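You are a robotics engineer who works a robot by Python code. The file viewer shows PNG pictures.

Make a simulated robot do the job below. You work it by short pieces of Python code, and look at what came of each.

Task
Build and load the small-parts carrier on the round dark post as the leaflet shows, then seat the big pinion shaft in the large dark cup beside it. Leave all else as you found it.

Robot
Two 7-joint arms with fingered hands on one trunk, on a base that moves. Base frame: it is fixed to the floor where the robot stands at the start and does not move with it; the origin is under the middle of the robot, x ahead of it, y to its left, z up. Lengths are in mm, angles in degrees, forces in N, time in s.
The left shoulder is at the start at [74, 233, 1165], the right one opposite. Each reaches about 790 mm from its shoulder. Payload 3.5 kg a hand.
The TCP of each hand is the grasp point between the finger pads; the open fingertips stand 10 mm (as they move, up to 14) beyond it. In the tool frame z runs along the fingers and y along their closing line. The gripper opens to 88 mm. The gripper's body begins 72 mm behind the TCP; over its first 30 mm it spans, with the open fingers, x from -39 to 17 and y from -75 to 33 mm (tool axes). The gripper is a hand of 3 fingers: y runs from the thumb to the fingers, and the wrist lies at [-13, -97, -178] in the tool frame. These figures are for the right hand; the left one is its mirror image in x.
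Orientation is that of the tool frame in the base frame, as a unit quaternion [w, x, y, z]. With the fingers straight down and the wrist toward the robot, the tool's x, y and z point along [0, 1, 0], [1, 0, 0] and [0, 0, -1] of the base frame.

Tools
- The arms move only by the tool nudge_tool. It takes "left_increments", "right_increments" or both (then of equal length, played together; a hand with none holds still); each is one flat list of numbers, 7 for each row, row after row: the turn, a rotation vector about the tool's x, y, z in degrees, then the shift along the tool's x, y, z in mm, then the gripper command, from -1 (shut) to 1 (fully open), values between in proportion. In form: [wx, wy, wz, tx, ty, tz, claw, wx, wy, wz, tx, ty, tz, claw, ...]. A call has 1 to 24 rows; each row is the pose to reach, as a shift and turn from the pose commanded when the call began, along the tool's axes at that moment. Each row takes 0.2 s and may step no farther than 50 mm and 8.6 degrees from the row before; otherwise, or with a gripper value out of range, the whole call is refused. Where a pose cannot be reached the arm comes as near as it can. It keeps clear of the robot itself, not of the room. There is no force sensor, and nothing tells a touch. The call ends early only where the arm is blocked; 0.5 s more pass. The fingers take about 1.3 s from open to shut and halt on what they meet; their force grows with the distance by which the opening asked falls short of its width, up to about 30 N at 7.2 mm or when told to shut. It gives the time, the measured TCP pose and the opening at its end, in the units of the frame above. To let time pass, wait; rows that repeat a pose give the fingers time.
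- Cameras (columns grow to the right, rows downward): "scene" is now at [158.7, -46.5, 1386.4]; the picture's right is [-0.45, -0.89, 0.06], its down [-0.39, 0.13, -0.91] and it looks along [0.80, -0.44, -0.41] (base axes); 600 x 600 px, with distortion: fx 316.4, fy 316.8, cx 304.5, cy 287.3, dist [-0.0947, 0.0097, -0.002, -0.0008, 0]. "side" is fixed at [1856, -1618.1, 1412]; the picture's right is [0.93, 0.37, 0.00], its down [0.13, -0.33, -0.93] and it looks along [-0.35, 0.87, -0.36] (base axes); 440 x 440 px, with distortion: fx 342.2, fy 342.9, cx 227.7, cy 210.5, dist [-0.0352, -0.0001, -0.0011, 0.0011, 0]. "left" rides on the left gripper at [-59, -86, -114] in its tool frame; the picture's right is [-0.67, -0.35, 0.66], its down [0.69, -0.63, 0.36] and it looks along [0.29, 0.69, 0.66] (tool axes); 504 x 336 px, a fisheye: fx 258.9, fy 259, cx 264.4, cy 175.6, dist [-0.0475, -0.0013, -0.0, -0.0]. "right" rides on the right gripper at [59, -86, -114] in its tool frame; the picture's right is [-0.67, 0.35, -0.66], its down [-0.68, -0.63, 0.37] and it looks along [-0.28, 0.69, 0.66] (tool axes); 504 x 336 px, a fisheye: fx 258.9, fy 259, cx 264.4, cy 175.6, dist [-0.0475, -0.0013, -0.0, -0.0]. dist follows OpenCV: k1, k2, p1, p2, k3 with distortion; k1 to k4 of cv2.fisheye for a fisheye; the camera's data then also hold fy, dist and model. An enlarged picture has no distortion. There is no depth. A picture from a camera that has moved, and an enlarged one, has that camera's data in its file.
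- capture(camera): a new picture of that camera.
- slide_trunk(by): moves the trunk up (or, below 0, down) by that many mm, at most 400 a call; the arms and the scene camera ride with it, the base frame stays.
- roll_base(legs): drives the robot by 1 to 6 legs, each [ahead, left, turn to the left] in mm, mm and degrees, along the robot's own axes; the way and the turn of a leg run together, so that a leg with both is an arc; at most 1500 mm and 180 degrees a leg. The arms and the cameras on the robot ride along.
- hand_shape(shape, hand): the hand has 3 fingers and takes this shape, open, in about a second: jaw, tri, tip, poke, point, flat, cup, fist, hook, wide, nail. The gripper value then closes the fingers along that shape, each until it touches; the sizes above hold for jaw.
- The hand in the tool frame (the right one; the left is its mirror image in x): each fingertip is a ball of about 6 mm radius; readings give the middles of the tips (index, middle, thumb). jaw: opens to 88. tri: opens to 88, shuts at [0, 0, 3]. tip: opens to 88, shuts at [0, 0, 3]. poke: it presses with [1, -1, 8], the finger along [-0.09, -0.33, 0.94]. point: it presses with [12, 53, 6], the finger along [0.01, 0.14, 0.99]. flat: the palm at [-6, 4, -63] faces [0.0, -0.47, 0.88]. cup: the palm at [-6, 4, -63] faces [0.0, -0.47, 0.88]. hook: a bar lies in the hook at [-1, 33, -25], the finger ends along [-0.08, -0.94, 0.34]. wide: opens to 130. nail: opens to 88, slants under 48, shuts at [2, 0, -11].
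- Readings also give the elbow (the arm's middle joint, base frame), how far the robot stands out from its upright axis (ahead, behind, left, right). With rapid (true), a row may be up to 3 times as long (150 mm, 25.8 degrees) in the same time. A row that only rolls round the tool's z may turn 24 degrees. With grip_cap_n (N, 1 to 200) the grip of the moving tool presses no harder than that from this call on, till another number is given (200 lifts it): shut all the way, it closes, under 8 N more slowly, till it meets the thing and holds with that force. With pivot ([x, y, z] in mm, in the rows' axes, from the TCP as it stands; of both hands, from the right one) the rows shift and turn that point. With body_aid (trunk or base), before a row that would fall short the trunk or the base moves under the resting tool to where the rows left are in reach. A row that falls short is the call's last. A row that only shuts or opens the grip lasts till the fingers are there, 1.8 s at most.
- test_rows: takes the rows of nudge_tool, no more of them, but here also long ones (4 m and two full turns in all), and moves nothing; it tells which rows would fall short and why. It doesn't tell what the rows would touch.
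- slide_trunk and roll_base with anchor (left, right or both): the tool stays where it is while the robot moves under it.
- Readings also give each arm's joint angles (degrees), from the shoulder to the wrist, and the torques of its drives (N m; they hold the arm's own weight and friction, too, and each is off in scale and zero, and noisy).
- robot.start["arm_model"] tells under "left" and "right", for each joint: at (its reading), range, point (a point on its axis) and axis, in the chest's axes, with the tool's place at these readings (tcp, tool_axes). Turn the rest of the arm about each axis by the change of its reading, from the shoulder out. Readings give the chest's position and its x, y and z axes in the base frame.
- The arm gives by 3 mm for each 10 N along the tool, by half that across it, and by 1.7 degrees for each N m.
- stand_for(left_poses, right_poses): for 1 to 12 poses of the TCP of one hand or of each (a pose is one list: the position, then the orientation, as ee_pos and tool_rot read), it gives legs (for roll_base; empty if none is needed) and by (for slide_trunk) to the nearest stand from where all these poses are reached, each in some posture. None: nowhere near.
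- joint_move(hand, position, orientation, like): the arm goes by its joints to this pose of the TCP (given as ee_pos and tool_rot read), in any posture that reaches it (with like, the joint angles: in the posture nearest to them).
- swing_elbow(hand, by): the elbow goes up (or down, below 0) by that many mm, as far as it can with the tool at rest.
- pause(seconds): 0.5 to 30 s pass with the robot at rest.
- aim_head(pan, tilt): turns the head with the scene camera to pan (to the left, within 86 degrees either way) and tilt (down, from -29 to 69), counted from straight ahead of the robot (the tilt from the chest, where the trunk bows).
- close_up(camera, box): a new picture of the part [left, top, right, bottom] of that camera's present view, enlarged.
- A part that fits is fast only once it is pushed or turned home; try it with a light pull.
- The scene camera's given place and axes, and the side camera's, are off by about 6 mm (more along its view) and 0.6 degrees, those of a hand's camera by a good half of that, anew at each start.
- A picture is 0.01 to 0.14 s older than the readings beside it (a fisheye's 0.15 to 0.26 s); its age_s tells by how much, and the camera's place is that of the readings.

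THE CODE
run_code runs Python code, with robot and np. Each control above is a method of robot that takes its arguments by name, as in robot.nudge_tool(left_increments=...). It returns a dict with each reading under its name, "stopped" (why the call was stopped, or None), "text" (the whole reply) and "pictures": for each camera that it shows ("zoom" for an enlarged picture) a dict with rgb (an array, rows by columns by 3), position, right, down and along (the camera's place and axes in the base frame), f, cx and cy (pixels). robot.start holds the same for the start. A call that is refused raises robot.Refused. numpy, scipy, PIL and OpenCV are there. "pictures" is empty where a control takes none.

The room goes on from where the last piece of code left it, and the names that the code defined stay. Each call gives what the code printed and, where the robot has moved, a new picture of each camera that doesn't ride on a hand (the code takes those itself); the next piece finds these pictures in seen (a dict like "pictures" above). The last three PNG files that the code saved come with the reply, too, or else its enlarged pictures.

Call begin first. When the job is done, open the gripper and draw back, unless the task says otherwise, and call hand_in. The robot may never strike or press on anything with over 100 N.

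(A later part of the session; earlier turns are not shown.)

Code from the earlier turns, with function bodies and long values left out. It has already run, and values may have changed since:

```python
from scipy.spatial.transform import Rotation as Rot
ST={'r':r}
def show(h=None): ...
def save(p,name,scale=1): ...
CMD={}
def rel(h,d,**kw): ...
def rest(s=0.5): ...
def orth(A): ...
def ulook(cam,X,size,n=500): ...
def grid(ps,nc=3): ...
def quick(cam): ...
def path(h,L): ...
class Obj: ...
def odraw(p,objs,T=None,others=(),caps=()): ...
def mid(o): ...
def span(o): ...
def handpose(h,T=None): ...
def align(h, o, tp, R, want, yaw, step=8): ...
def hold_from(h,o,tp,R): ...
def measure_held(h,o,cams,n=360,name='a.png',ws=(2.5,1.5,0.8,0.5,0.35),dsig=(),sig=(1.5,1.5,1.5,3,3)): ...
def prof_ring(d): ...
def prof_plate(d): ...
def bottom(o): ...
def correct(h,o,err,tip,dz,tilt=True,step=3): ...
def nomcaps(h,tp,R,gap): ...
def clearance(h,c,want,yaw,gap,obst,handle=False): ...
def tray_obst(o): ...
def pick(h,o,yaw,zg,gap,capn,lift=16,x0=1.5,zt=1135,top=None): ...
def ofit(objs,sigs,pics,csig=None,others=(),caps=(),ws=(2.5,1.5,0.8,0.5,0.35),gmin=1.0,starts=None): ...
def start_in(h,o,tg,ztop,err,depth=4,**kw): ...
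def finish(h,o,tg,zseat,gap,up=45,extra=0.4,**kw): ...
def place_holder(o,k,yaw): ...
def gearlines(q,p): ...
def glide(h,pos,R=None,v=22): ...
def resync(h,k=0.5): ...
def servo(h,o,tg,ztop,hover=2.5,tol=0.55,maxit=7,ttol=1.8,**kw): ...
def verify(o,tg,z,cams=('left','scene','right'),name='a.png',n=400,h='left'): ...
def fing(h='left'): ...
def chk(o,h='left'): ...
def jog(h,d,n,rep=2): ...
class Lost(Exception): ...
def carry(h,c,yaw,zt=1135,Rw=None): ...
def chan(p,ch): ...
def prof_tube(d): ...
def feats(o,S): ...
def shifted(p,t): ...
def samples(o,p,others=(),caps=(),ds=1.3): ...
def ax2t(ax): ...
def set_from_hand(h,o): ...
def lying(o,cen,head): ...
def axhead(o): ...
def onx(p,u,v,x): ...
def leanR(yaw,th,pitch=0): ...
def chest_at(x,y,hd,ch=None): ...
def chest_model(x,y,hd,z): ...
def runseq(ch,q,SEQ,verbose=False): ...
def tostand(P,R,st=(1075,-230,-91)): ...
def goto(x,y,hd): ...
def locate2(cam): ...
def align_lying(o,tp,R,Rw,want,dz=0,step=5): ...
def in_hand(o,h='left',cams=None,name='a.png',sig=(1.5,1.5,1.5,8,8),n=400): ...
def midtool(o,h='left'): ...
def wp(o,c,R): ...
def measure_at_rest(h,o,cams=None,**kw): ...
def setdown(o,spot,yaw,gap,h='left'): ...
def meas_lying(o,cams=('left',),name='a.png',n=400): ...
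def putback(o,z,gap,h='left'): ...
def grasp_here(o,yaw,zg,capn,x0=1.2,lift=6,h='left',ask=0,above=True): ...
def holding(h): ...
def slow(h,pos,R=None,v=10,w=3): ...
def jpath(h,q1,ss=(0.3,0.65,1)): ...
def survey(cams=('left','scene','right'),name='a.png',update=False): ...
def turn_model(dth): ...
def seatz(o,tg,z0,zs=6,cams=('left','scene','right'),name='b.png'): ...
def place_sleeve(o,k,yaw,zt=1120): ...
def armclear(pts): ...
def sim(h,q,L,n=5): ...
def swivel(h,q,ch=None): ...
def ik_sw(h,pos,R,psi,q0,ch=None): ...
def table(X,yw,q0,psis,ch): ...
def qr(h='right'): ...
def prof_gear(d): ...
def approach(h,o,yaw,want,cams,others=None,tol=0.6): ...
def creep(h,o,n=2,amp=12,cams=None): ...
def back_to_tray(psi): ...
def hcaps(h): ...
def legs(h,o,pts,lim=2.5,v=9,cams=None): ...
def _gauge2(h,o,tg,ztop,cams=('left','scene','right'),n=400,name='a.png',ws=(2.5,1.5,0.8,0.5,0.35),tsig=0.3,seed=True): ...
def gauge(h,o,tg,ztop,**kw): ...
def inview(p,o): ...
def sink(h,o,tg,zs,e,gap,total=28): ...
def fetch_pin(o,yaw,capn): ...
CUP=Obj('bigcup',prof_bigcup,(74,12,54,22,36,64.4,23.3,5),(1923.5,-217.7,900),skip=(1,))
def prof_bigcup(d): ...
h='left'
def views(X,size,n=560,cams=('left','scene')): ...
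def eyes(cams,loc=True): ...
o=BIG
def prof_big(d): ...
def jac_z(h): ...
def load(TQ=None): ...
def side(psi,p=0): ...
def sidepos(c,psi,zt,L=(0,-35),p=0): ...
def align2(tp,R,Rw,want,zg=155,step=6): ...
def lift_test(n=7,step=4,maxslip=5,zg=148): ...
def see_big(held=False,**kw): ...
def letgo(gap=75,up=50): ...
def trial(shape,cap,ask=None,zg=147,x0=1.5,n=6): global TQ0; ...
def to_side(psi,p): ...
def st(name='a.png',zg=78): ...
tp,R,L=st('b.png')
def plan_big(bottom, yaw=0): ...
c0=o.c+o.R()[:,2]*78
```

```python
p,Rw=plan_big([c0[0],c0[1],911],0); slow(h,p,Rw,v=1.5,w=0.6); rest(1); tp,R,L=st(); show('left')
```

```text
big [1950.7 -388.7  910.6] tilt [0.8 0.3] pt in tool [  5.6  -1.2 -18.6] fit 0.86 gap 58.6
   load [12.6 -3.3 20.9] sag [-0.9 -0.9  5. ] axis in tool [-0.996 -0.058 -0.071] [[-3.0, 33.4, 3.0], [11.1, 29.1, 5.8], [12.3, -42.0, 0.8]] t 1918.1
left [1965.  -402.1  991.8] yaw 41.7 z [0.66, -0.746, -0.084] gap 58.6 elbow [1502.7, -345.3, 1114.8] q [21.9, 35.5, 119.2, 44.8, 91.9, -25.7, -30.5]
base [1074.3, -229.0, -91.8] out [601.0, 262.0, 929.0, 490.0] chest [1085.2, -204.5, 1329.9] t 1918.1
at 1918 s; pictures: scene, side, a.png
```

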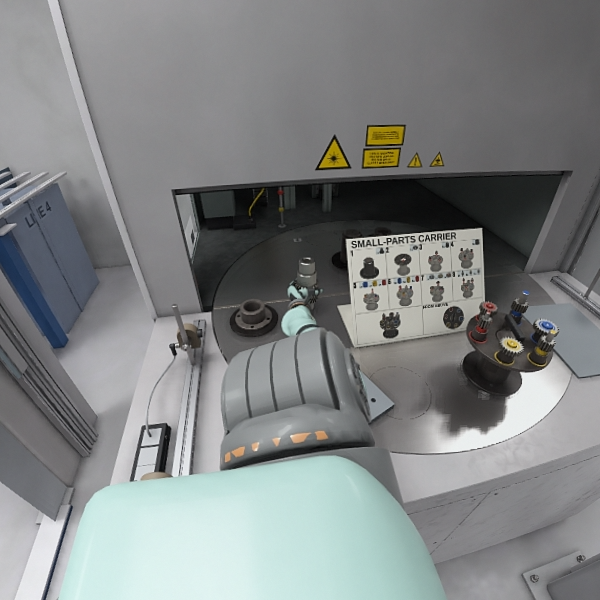

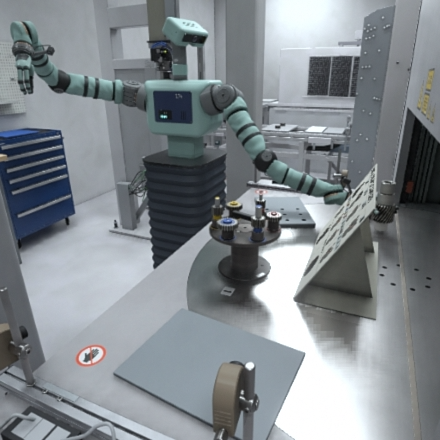

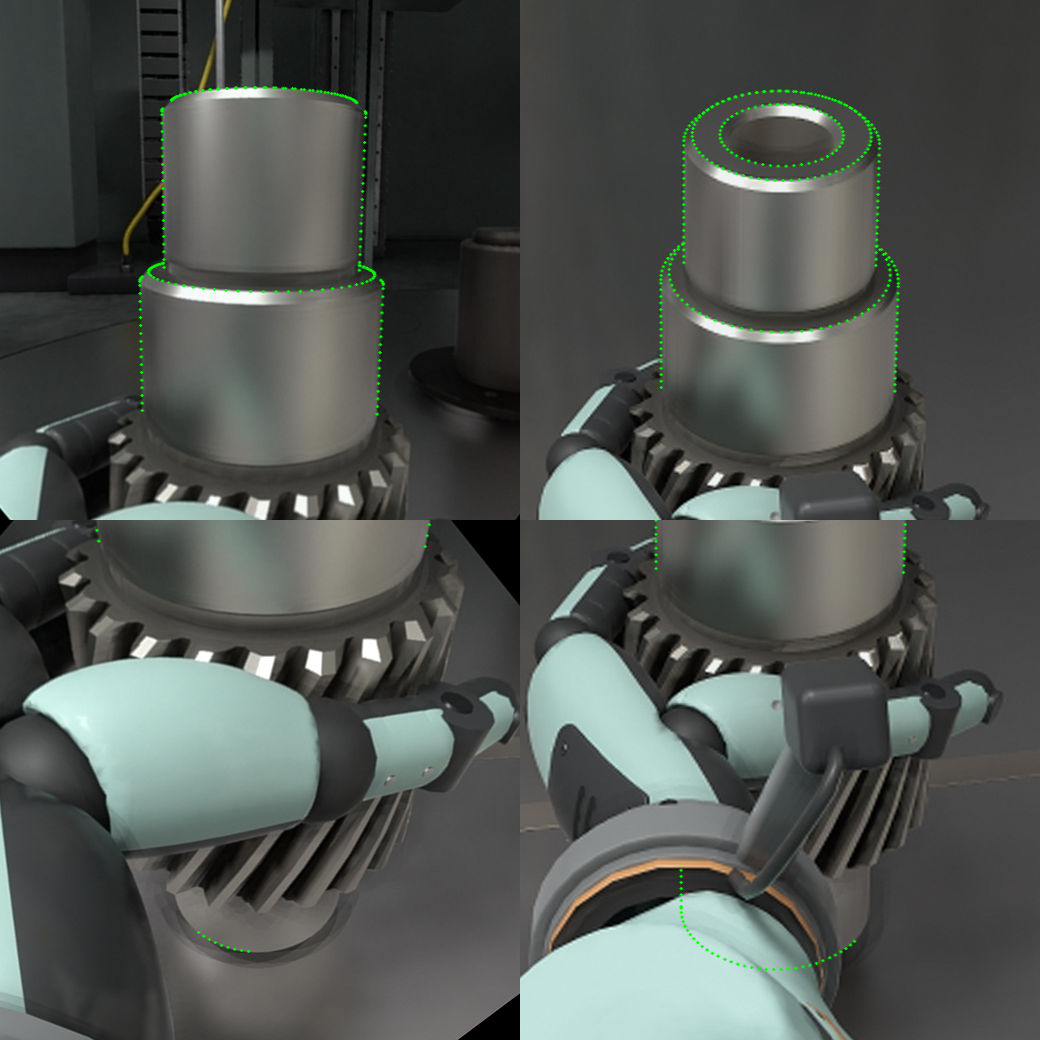

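```python
p,Rw=plan_big([1938,-338,911],2); slow(h,p,Rw,v=3,w=0.5); rest(1); tp,R,L=st()
ps=[ulook('left',o.c+[0,0,15],75,520),ulook('scene',o.c+[0,0,15],75,520)]
quick('side'); ps+= [ulook('side',o.c+[0,0,60],200,520),ulook('left',CUP.c+[0,0,50],160,520)]
save(grid(ps,2),'b.png')
```

```text
big [1935.7 -336.3  915.5] tilt [0.9 0.7] pt in tool [  5.9  -1.1 -18.6] fit 0.85 gap 58.6
   load [12.1 -0.6 19.2] sag [ 0.8 -0.  -0.2] axis in tool [-0.996 -0.061 -0.064] [[-3.0, 33.4, 3.0], [11.1, 29.1, 5.8], [12.3, -42.0, 0.8]] t 1924.3
at 1924 s; pictures: scene, side, a.png, b.png
```

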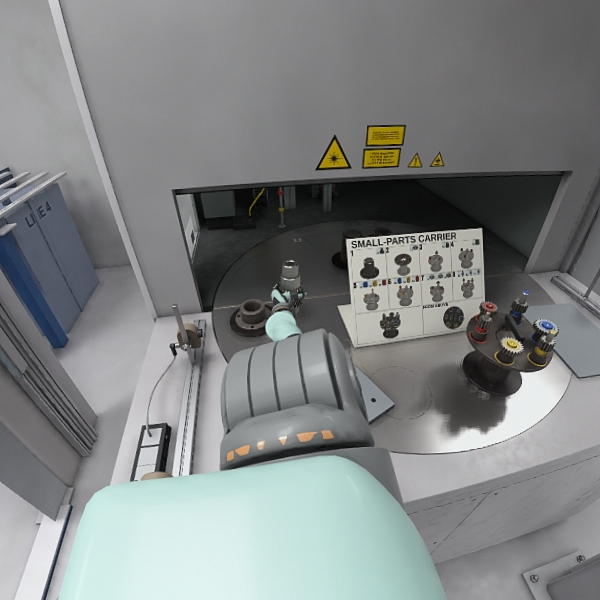

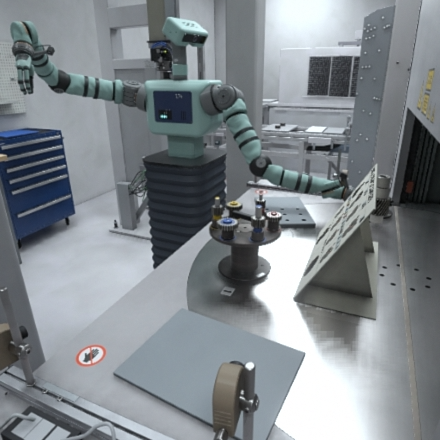

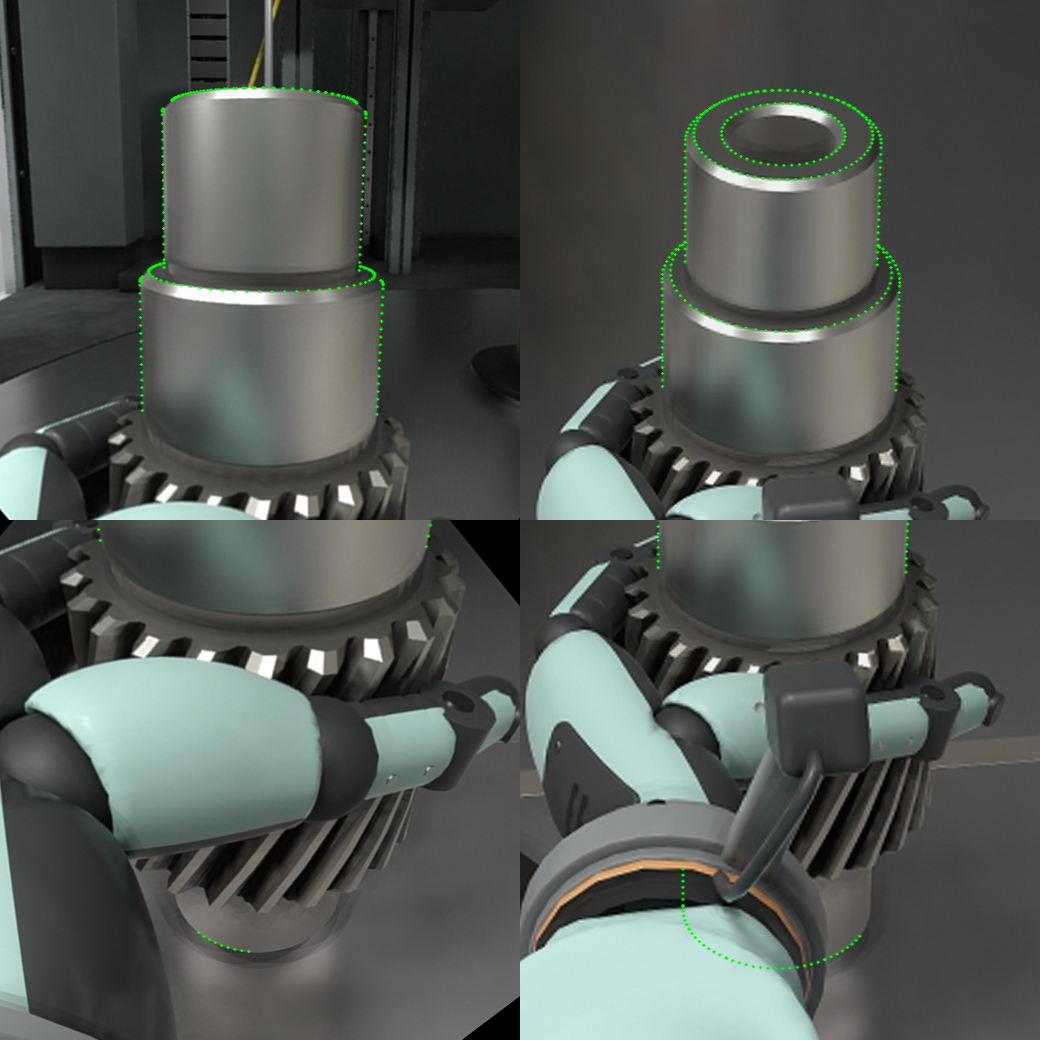

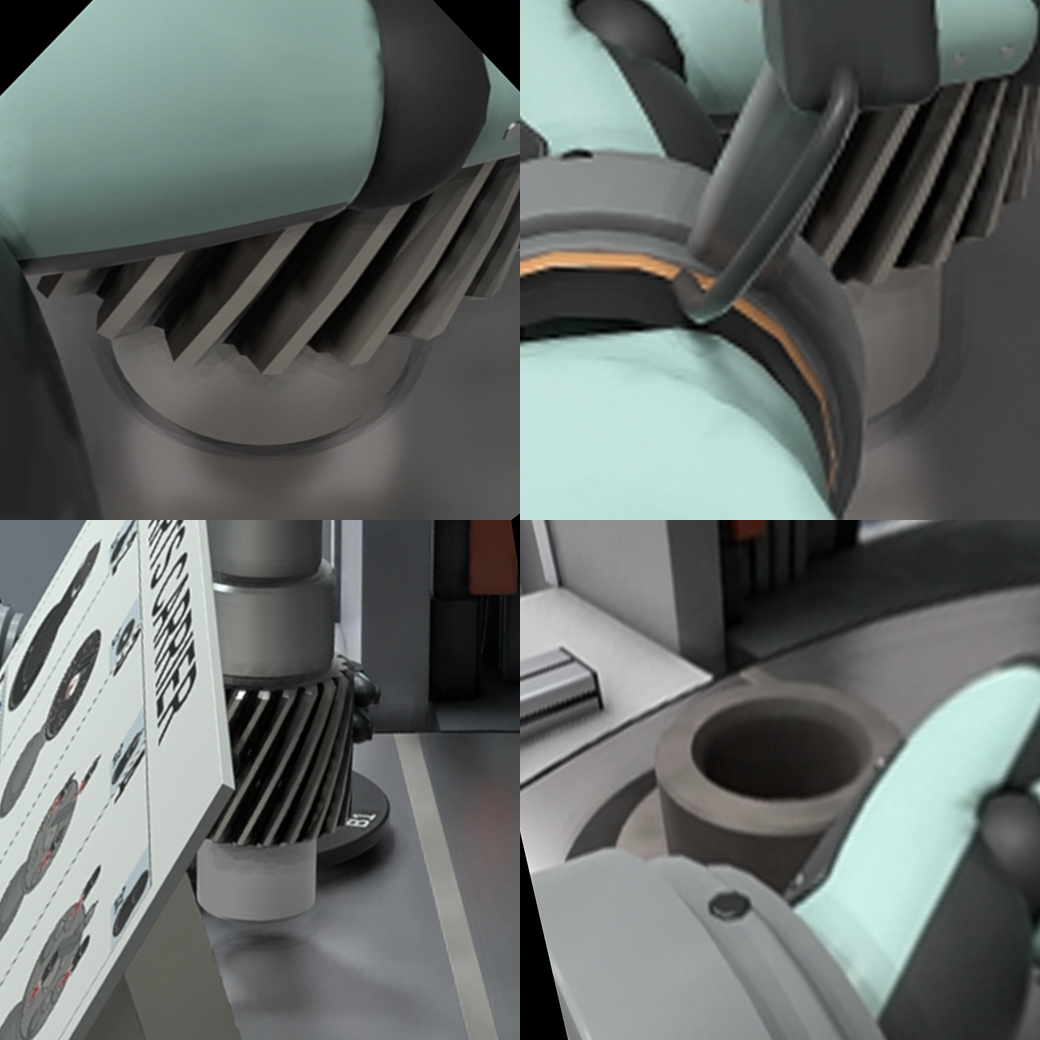

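```python
p,Rw=plan_big([1936,-330,976],1); slow(h,p,Rw,v=3,w=0.5); rest(1); tp,R,L=st(); show('left')
```

```text
big [1936.5 -329.8  975.2] tilt [0.5 0.3] pt in tool [  6.2  -0.9 -18.4] fit 0.84 gap 58.6
   load [ 7.2 -0.6 22.7] sag [ 1.1 -0.2  0.4] axis in tool [-0.996 -0.064 -0.057] [[-3.0, 33.4, 3.0], [11.1, 29.1, 5.8], [12.0, -41.0, 0.8]] t 1932.7
left [1949.9 -342.6 1058. ] yaw 44.4 z [0.695, -0.716, -0.067] gap 58.6 elbow [1475.3, -357.2, 1099.5] q [23.1, 29.0, 117.1, 71.5, 57.0, -32.1, 15.8]
base [1074.3, -229.0, -91.8] out [600.0, 262.0, 912.0, 490.0] chest [1083.7, -202.2, 1328.9] t 1932.7
at 1933 s; pictures: scene, side, a.png
```

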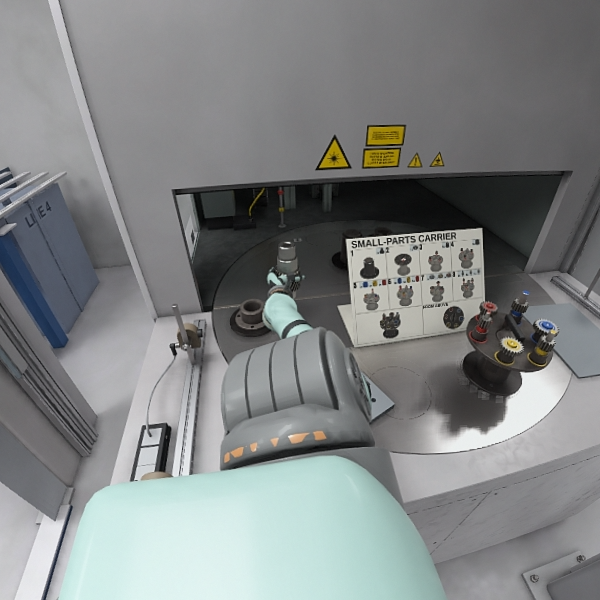

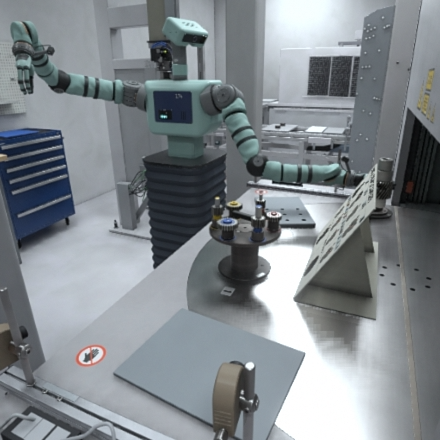

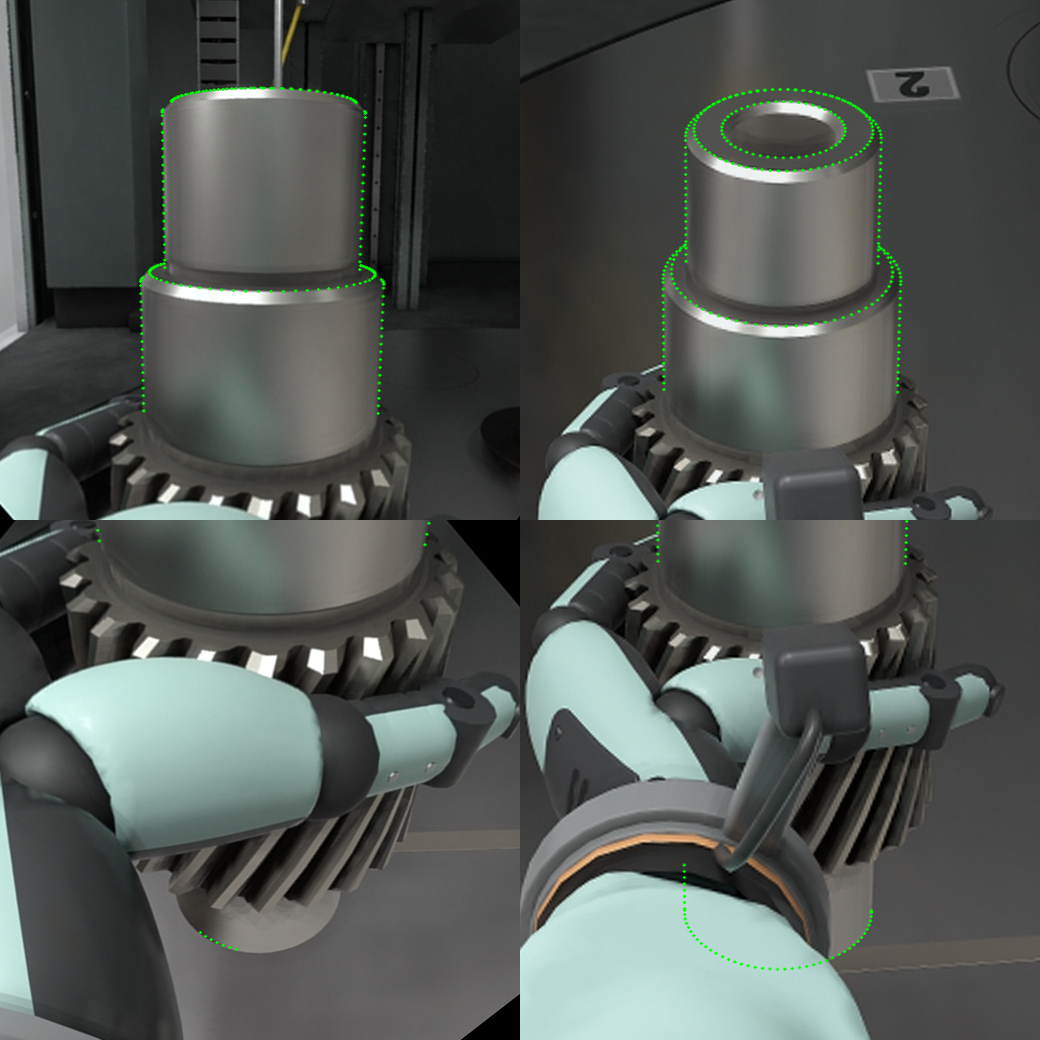

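```python
p,Rw=plan_big([*CUP.c[:2],976],2); slow(h,p,Rw,v=4,w=0.5); rest(1); tp,R,L=st(); show('left')
quick('side'); X=CUP.c+[0,0,65]; ps=[ulook(c,X,130,520) for c in ('left','scene','side')]
save(grid([odraw(p_,[o,CUP],{},(),hcaps(h)) for p_ in ps]+ps,3),'b.png')
```

```text
big [1922.2 -216.3  976. ] tilt [0.2 0.2] pt in tool [  6.5  -0.6 -18.2] fit 0.82 gap 58.6
   load [ 8.8  5.1 21.5] sag [ 1.6 -0.5  1.9] axis in tool [-0.997 -0.068 -0.048] [[-3.0, 33.4, 3.0], [11.1, 29.1, 5.8], [12.0, -41.0, 0.8]] t 1943.2
left [1936.4 -228.8 1057.5] yaw 46.3 z [0.719, -0.692, -0.053] gap 58.6 elbow [1477.0, -300.8, 1081.5] q [13.2, 28.7, 124.3, 74.9, 64.2, -42.5, 22.3]
base [1074.3, -229.0, -91.8] out [600.0, 262.0, 895.0, 489.0] chest [1084.2, -202.4, 1329.9] t 1943.2
at 1943 s; pictures: scene, side, a.png, b.png
```

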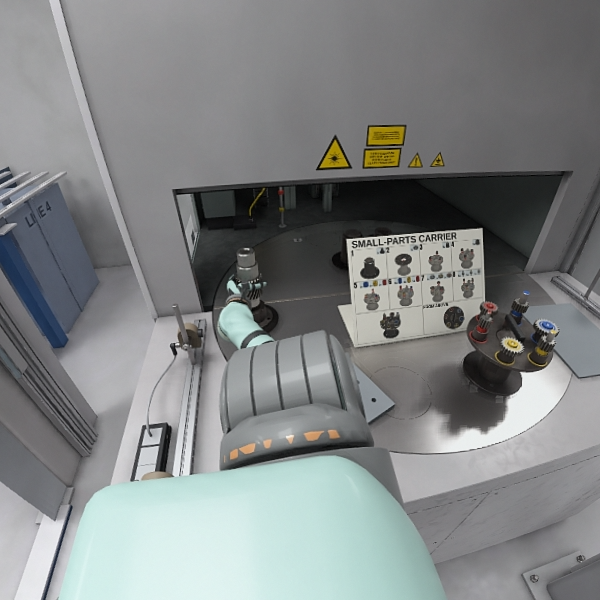

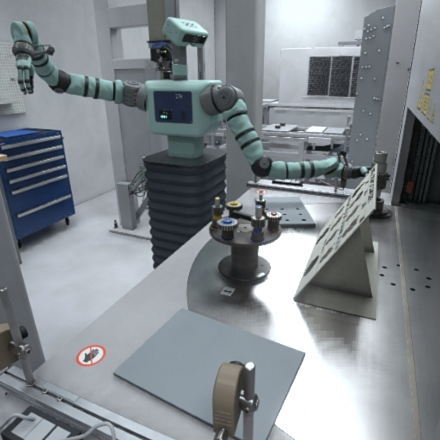

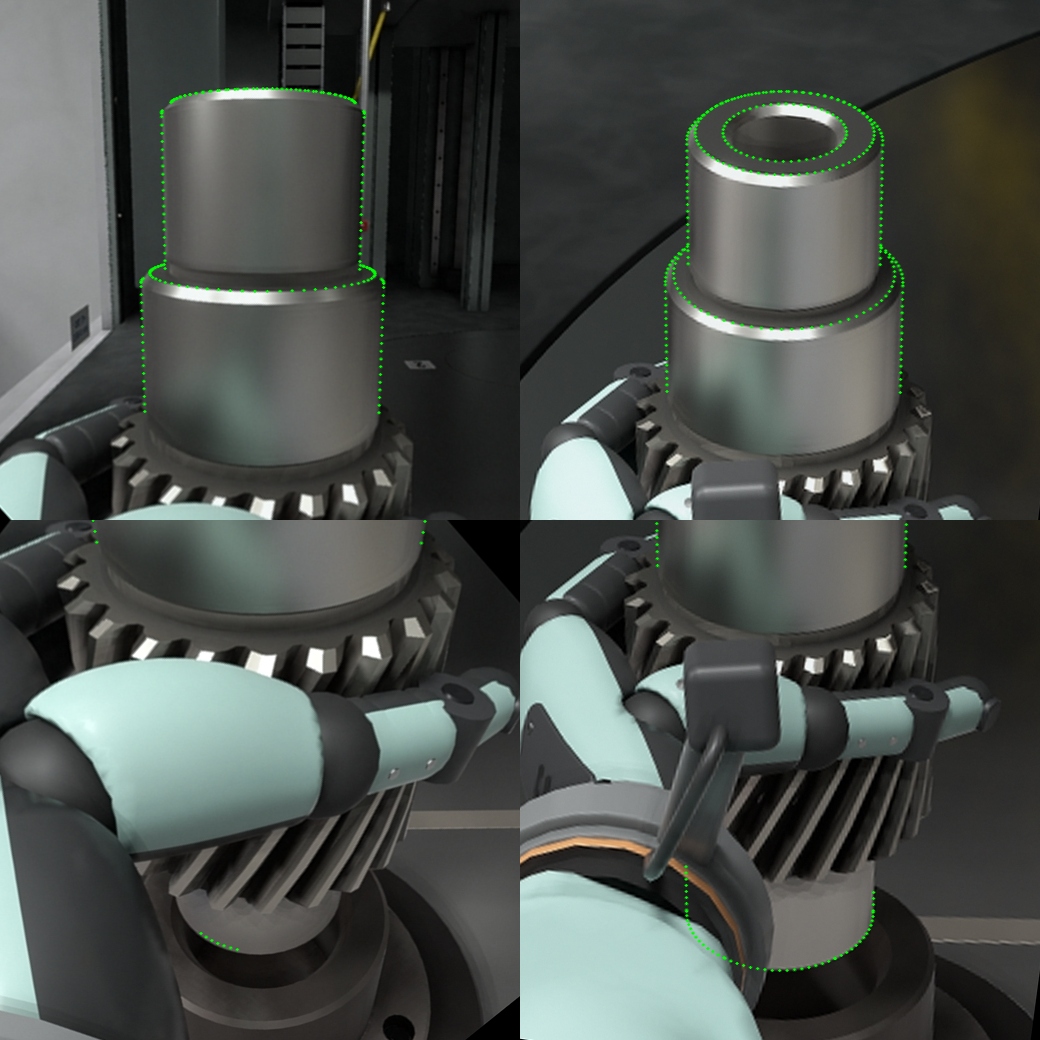

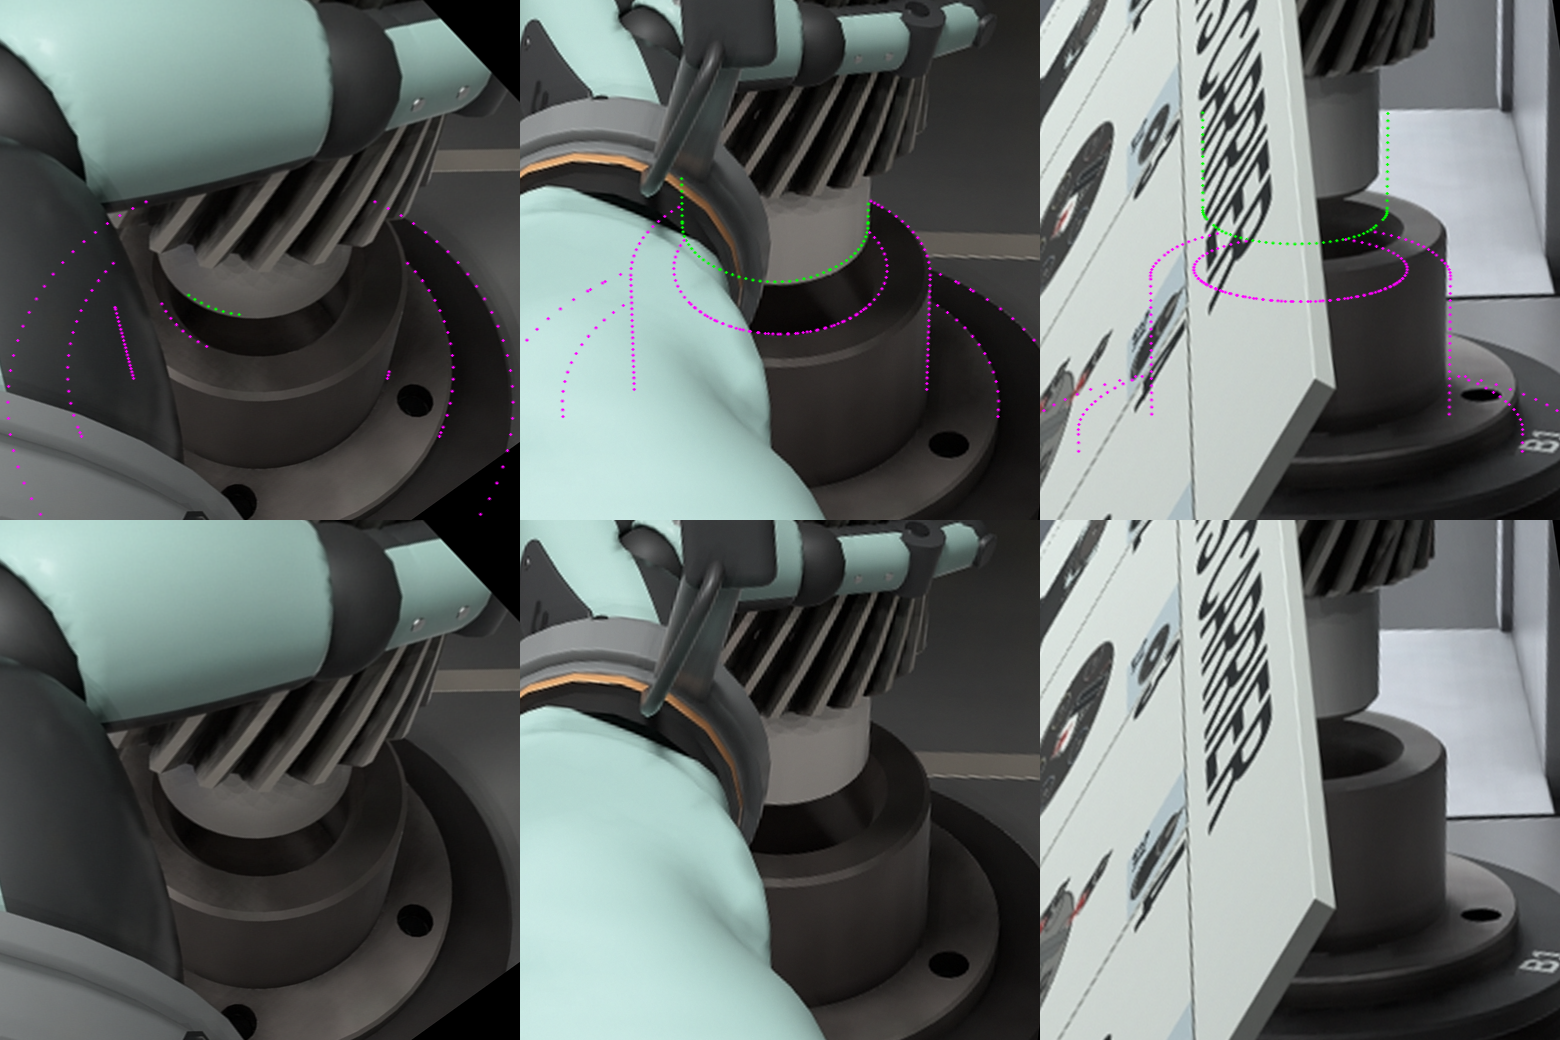

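```python
def look_cup(name='b.png'):
    quick('side'); X=CUP.c+[0,0,65]; ps=[ulook(c,X,130,520) for c in ('left','scene','side')]
    save(grid([odraw(p_,[o,CUP],{},(),hcaps(h)) for p_ in ps]+ps,3),name)
p,Rw=plan_big([CUP.c[0]+0.4,CUP.c[1],966],0); slow(h,p,Rw,v=1.5,w=0.3); rest(1); tp,R,L=st(name=None); look_cup()
```

```text
big [1922.9 -216.5  966. ] tilt [0.4 0.2] pt in tool [  6.6  -0.7 -18.3] fit 0.83 gap 58.6
   load [ 7.5  5.  21.6] sag [ 2.6  0.3 -0.9] axis in tool [-0.997 -0.069 -0.045] [[-3.0, 33.4, 3.0], [11.1, 29.1, 5.8], [12.0, -41.0, 0.8]] t 1946.6
at 1947 s; pictures: scene, side, b.png
```

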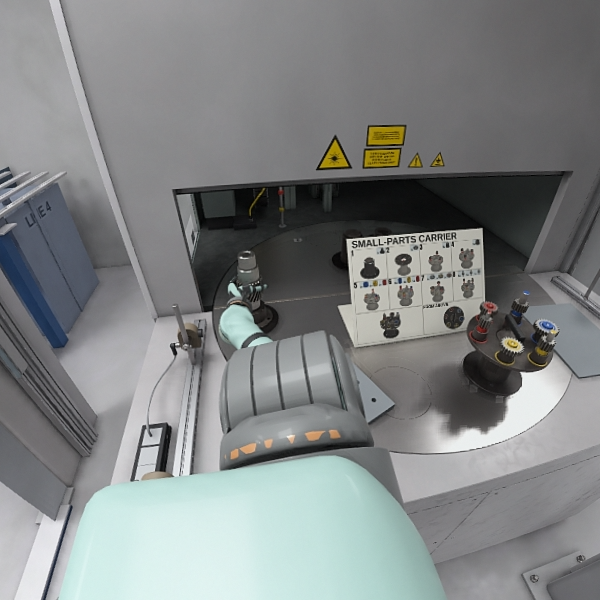

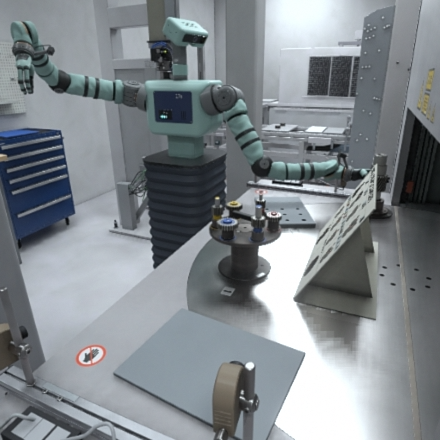

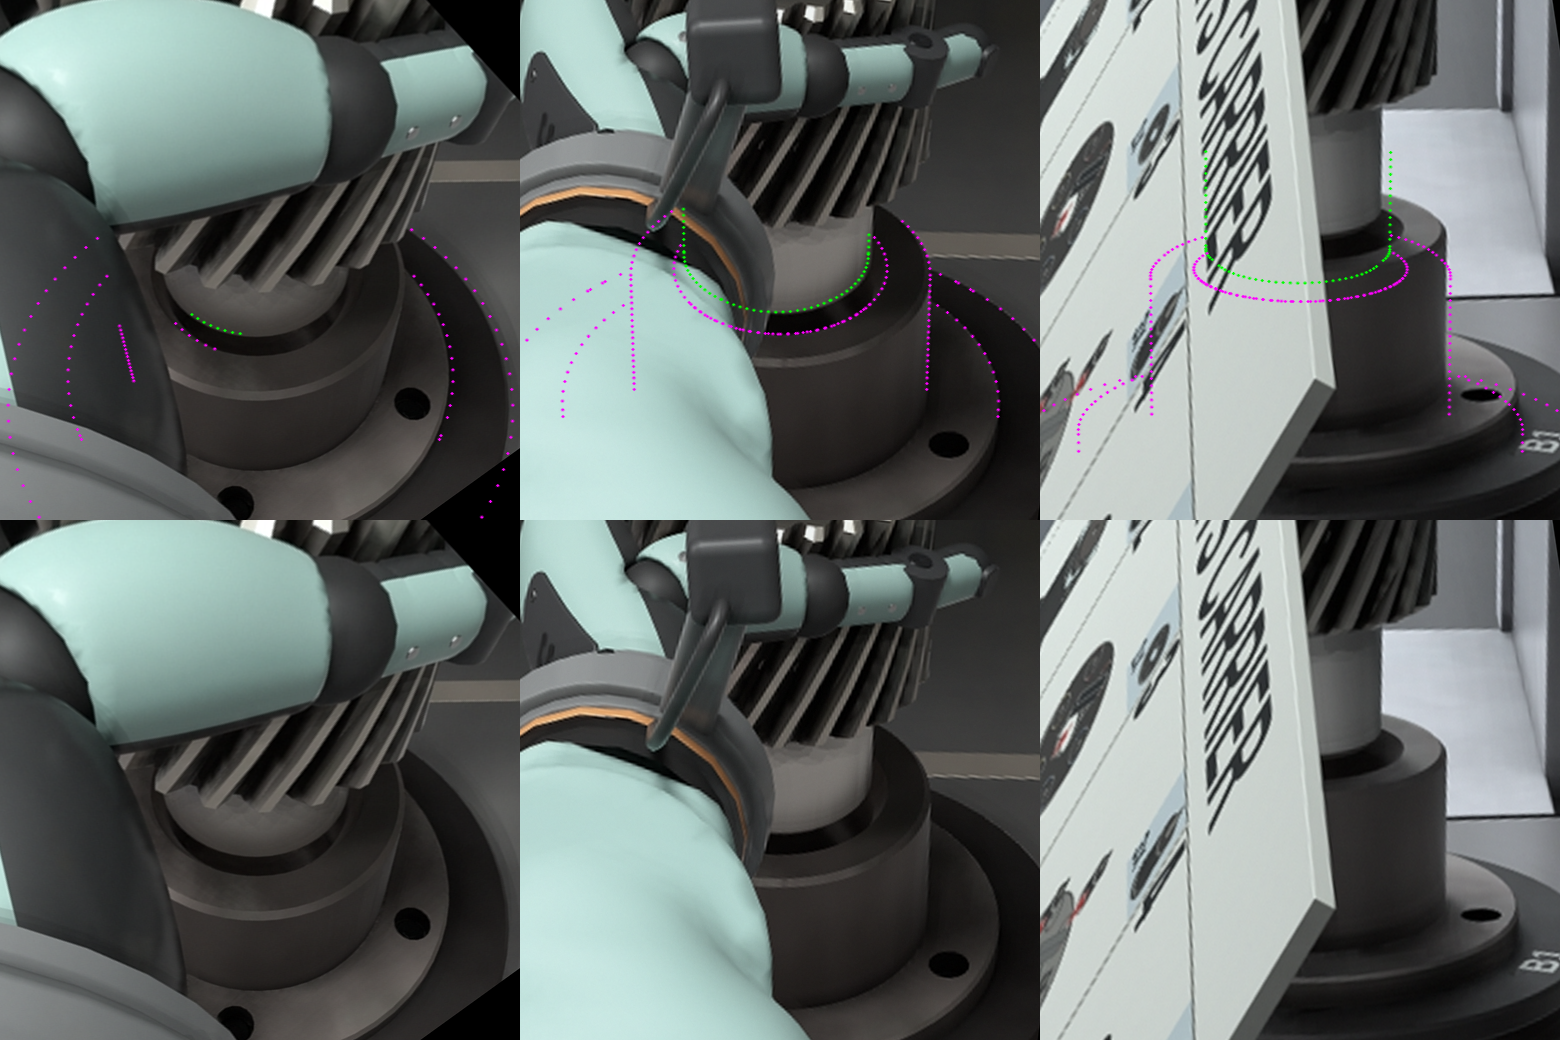

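```python
slow(h,CMD[h][0]+[1.4,-1.0,-3],None,v=1,w=0.3); rest(0.5); tp,R,L=st(name=None)
for i in range(4):
    z0=o.c[2]; slow(h,CMD[h][0]+[0,0,-4],None,v=1.2,w=0.3); rest(0.5); tp,R,L=st(name=None)
    if z0-o.c[2]<1.5 or np.linalg.norm(o.t)>2.5: break
look_cup()
```

```text
big [1923.1 -218.5  963.6] tilt [0.4 0.3] pt in tool [  6.7  -0.8 -18.5] fit 0.84 gap 58.6
   load [ 7.8  5.6 21.4] sag [ 2.9 -0.9 -1. ] axis in tool [-0.997 -0.068 -0.043] [[-3.0, 33.4, 3.0], [11.1, 29.1, 5.8], [12.0, -41.0, 0.8]] t 1948.7
big [1924.2 -217.6  960.2] tilt [0.4 0.4] pt in tool [  6.8  -0.8 -18.4] fit 0.81 gap 58.6
   load [ 8.8  6.  21.2] sag [ 2.4 -0.1  0.8] axis in tool [-0.997 -0.069 -0.042] [[-3.0, 33.4, 3.0], [11.1, 29.1, 5.8], [12.0, -41.0, 0.8]] t 1951.2
big [1924.2 -218.2  955.3] tilt [0.5 0.4] pt in tool [  6.8  -0.8 -18.4] fit 0.82 gap 58.6
   load [ 9.7  5.6 21.6] sag [ 2.  -1.4 -0.3] axis in tool [-0.997 -0.069 -0.041] [[-3.0, 33.4, 3.0], [11.1, 29.1, 5.8], [12.0, -41.0, 0.8]] t 1953.4
big [1924.7 -218.4  950.1] tilt [0.8 0.2] pt in tool [  6.9  -0.5 -18.3] fit 0.84 gap 58.6
   load [10.   6.1 20.5] sag [1.1 0.1 1.1] axis in tool [-0.996 -0.075 -0.038] [[-3.0, 33.4, 3.0], [11.1, 29.1, 5.8], [12.9, -41.6, 0.8]] t 1956.0
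big [1925.2 -218.9  948. ] tilt [0.9 0.3] pt in tool [  6.9  -0.5 -18.2] fit 0.80 gap 58.6
   load [ 7.   6.2 21.4] sag [ 1.6  0.4 -0. ] axis in tool [-0.997 -0.074 -0.038] [[-3.0, 33.4, 3.0], [11.1, 29.1, 5.8], [12.9, -41.6, 0.8]] t 1958.3
at 1958 s; pictures: scene, side, b.png
```

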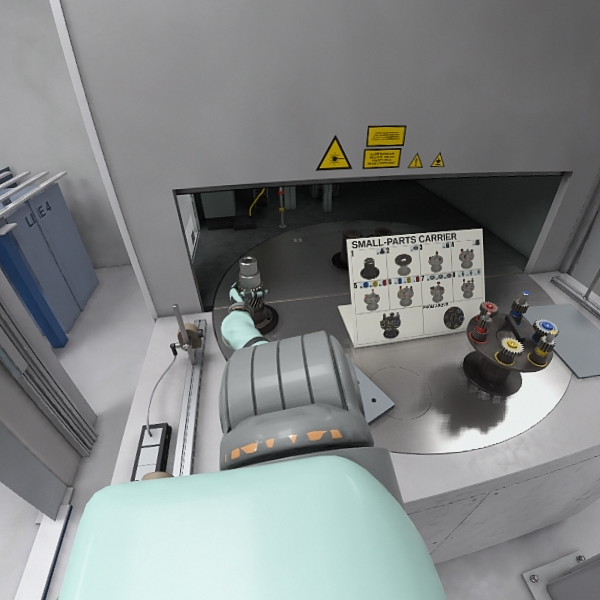

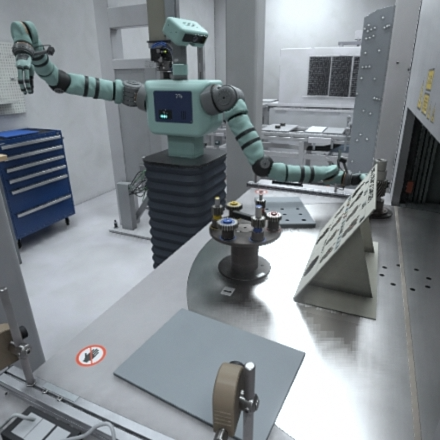

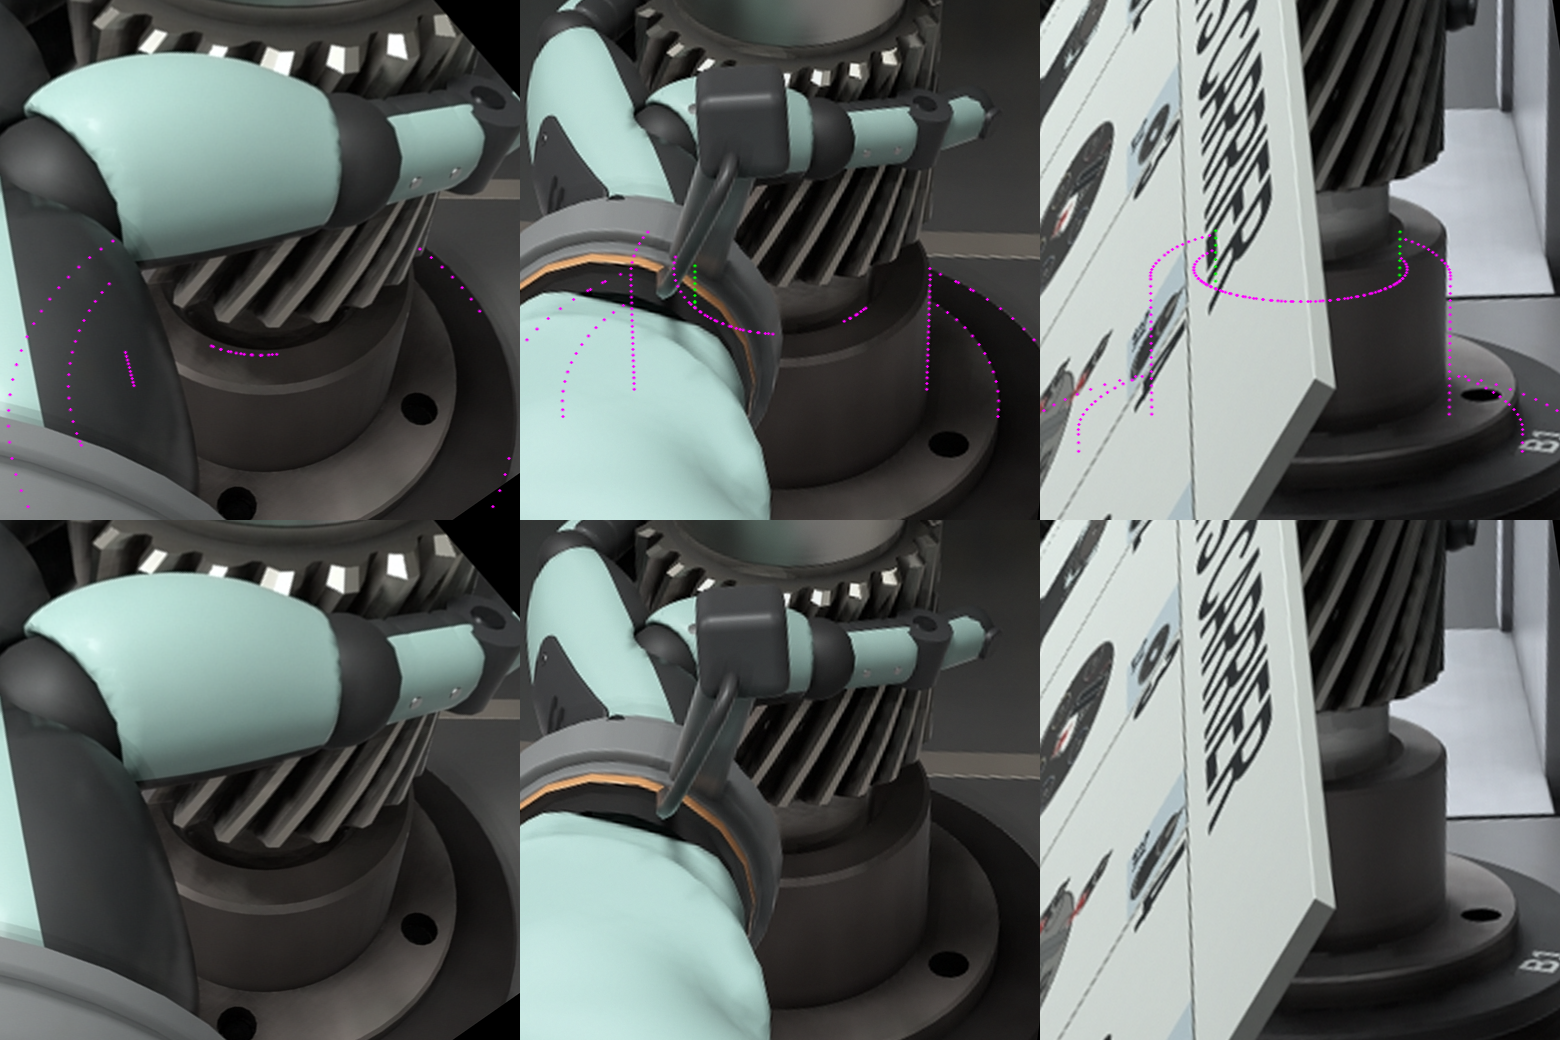

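```python
p,Rw=plan_big([1924.6,-218.2,944],0); slow(h,p,Rw,v=1.2,w=0.3); rest(0.5); tp,R,L=st(name=None)
for i in range(7):
    z0=o.c[2]; slow(h,CMD[h][0]+[0,0,-4],None,v=1.2,w=0.3); rest(0.5); tp,R,L=st(name=None)
    if load()[2]<12 or np.linalg.norm(o.t)>2.5: break
look_cup()
```

```text
big [1926.  -216.8  943.5] tilt [-0.1 -0. ] pt in tool [  6.9  -0.4 -18.2] fit 0.81 gap 58.6
   load [ 6.2  6.1 20.7] sag [ 1.   0.4 -0.4] axis in tool [-0.997 -0.074 -0.038] [[-3.0, 33.4, 3.0], [11.1, 29.1, 5.8], [12.9, -41.6, 0.8]] t 1960.6
big [1924.5 -217.5  937.9] tilt [-0.5 -0.1] pt in tool [  7.   -0.5 -18.2] fit 0.84 gap 58.6
   load [ 7.9  6.5 20.9] sag [ 2.2 -0.1  0.1] axis in tool [-0.996 -0.073 -0.042] [[-3.0, 33.4, 3.0], [11.1, 29.1, 5.8], [12.9, -41.6, 0.8]] t 1963.0
big [1926.  -217.2  934.7] tilt [-0.  0.] pt in tool [  7.1  -0.4 -18.2] fit 0.82 gap 58.6
   load [11.   6.5 19.8] sag [ 1.  -0.6  0.4] axis in tool [-0.997 -0.075 -0.037] [[-3.0, 33.4, 3.0], [11.1, 29.1, 5.8], [12.9, -41.6, 0.8]] t 1965.3
big [1925.5 -216.9  930.3] tilt [-0.  -0.1] pt in tool [  7.2  -0.5 -18.2] fit 0.83 gap 58.6
   load [ 5.9  6.2 21.2] sag [ 1.2 -0.5 -0.9] axis in tool [-0.996 -0.075 -0.038] [[-3.0, 33.4, 3.0], [11.1, 29.1, 5.8], [12.9, -41.6, 0.8]] t 1967.7
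big [1925.5 -217.3  926.5] tilt [-0.4 -0.2] pt in tool [  7.2  -0.5 -18.1] fit 0.84 gap 58.6
   load [ 8.8  8.2 19.6] sag [ 1.7 -0.1 -1. ] axis in tool [-0.996 -0.073 -0.044] [[-3.0, 33.4, 3.0], [11.1, 29.1, 5.8], [12.9, -41.6, 0.8]] t 1969.9
big [1923.9 -217.4  927.8] tilt [-0.  -0.1] pt in tool [  6.   -0.5 -18. ] fit 0.82 gap 58.3
   load [3.  6.6 8.5] sag [ 2.2 -0.5 -4.1] axis in tool [-0.996 -0.072 -0.044] [[-4.1, 32.2, 3.6], [9.2, 28.9, 5.9], [11.7, -40.5, 1.0]] t 1972.2
at 1972 s; pictures: scene, side, b.png
```

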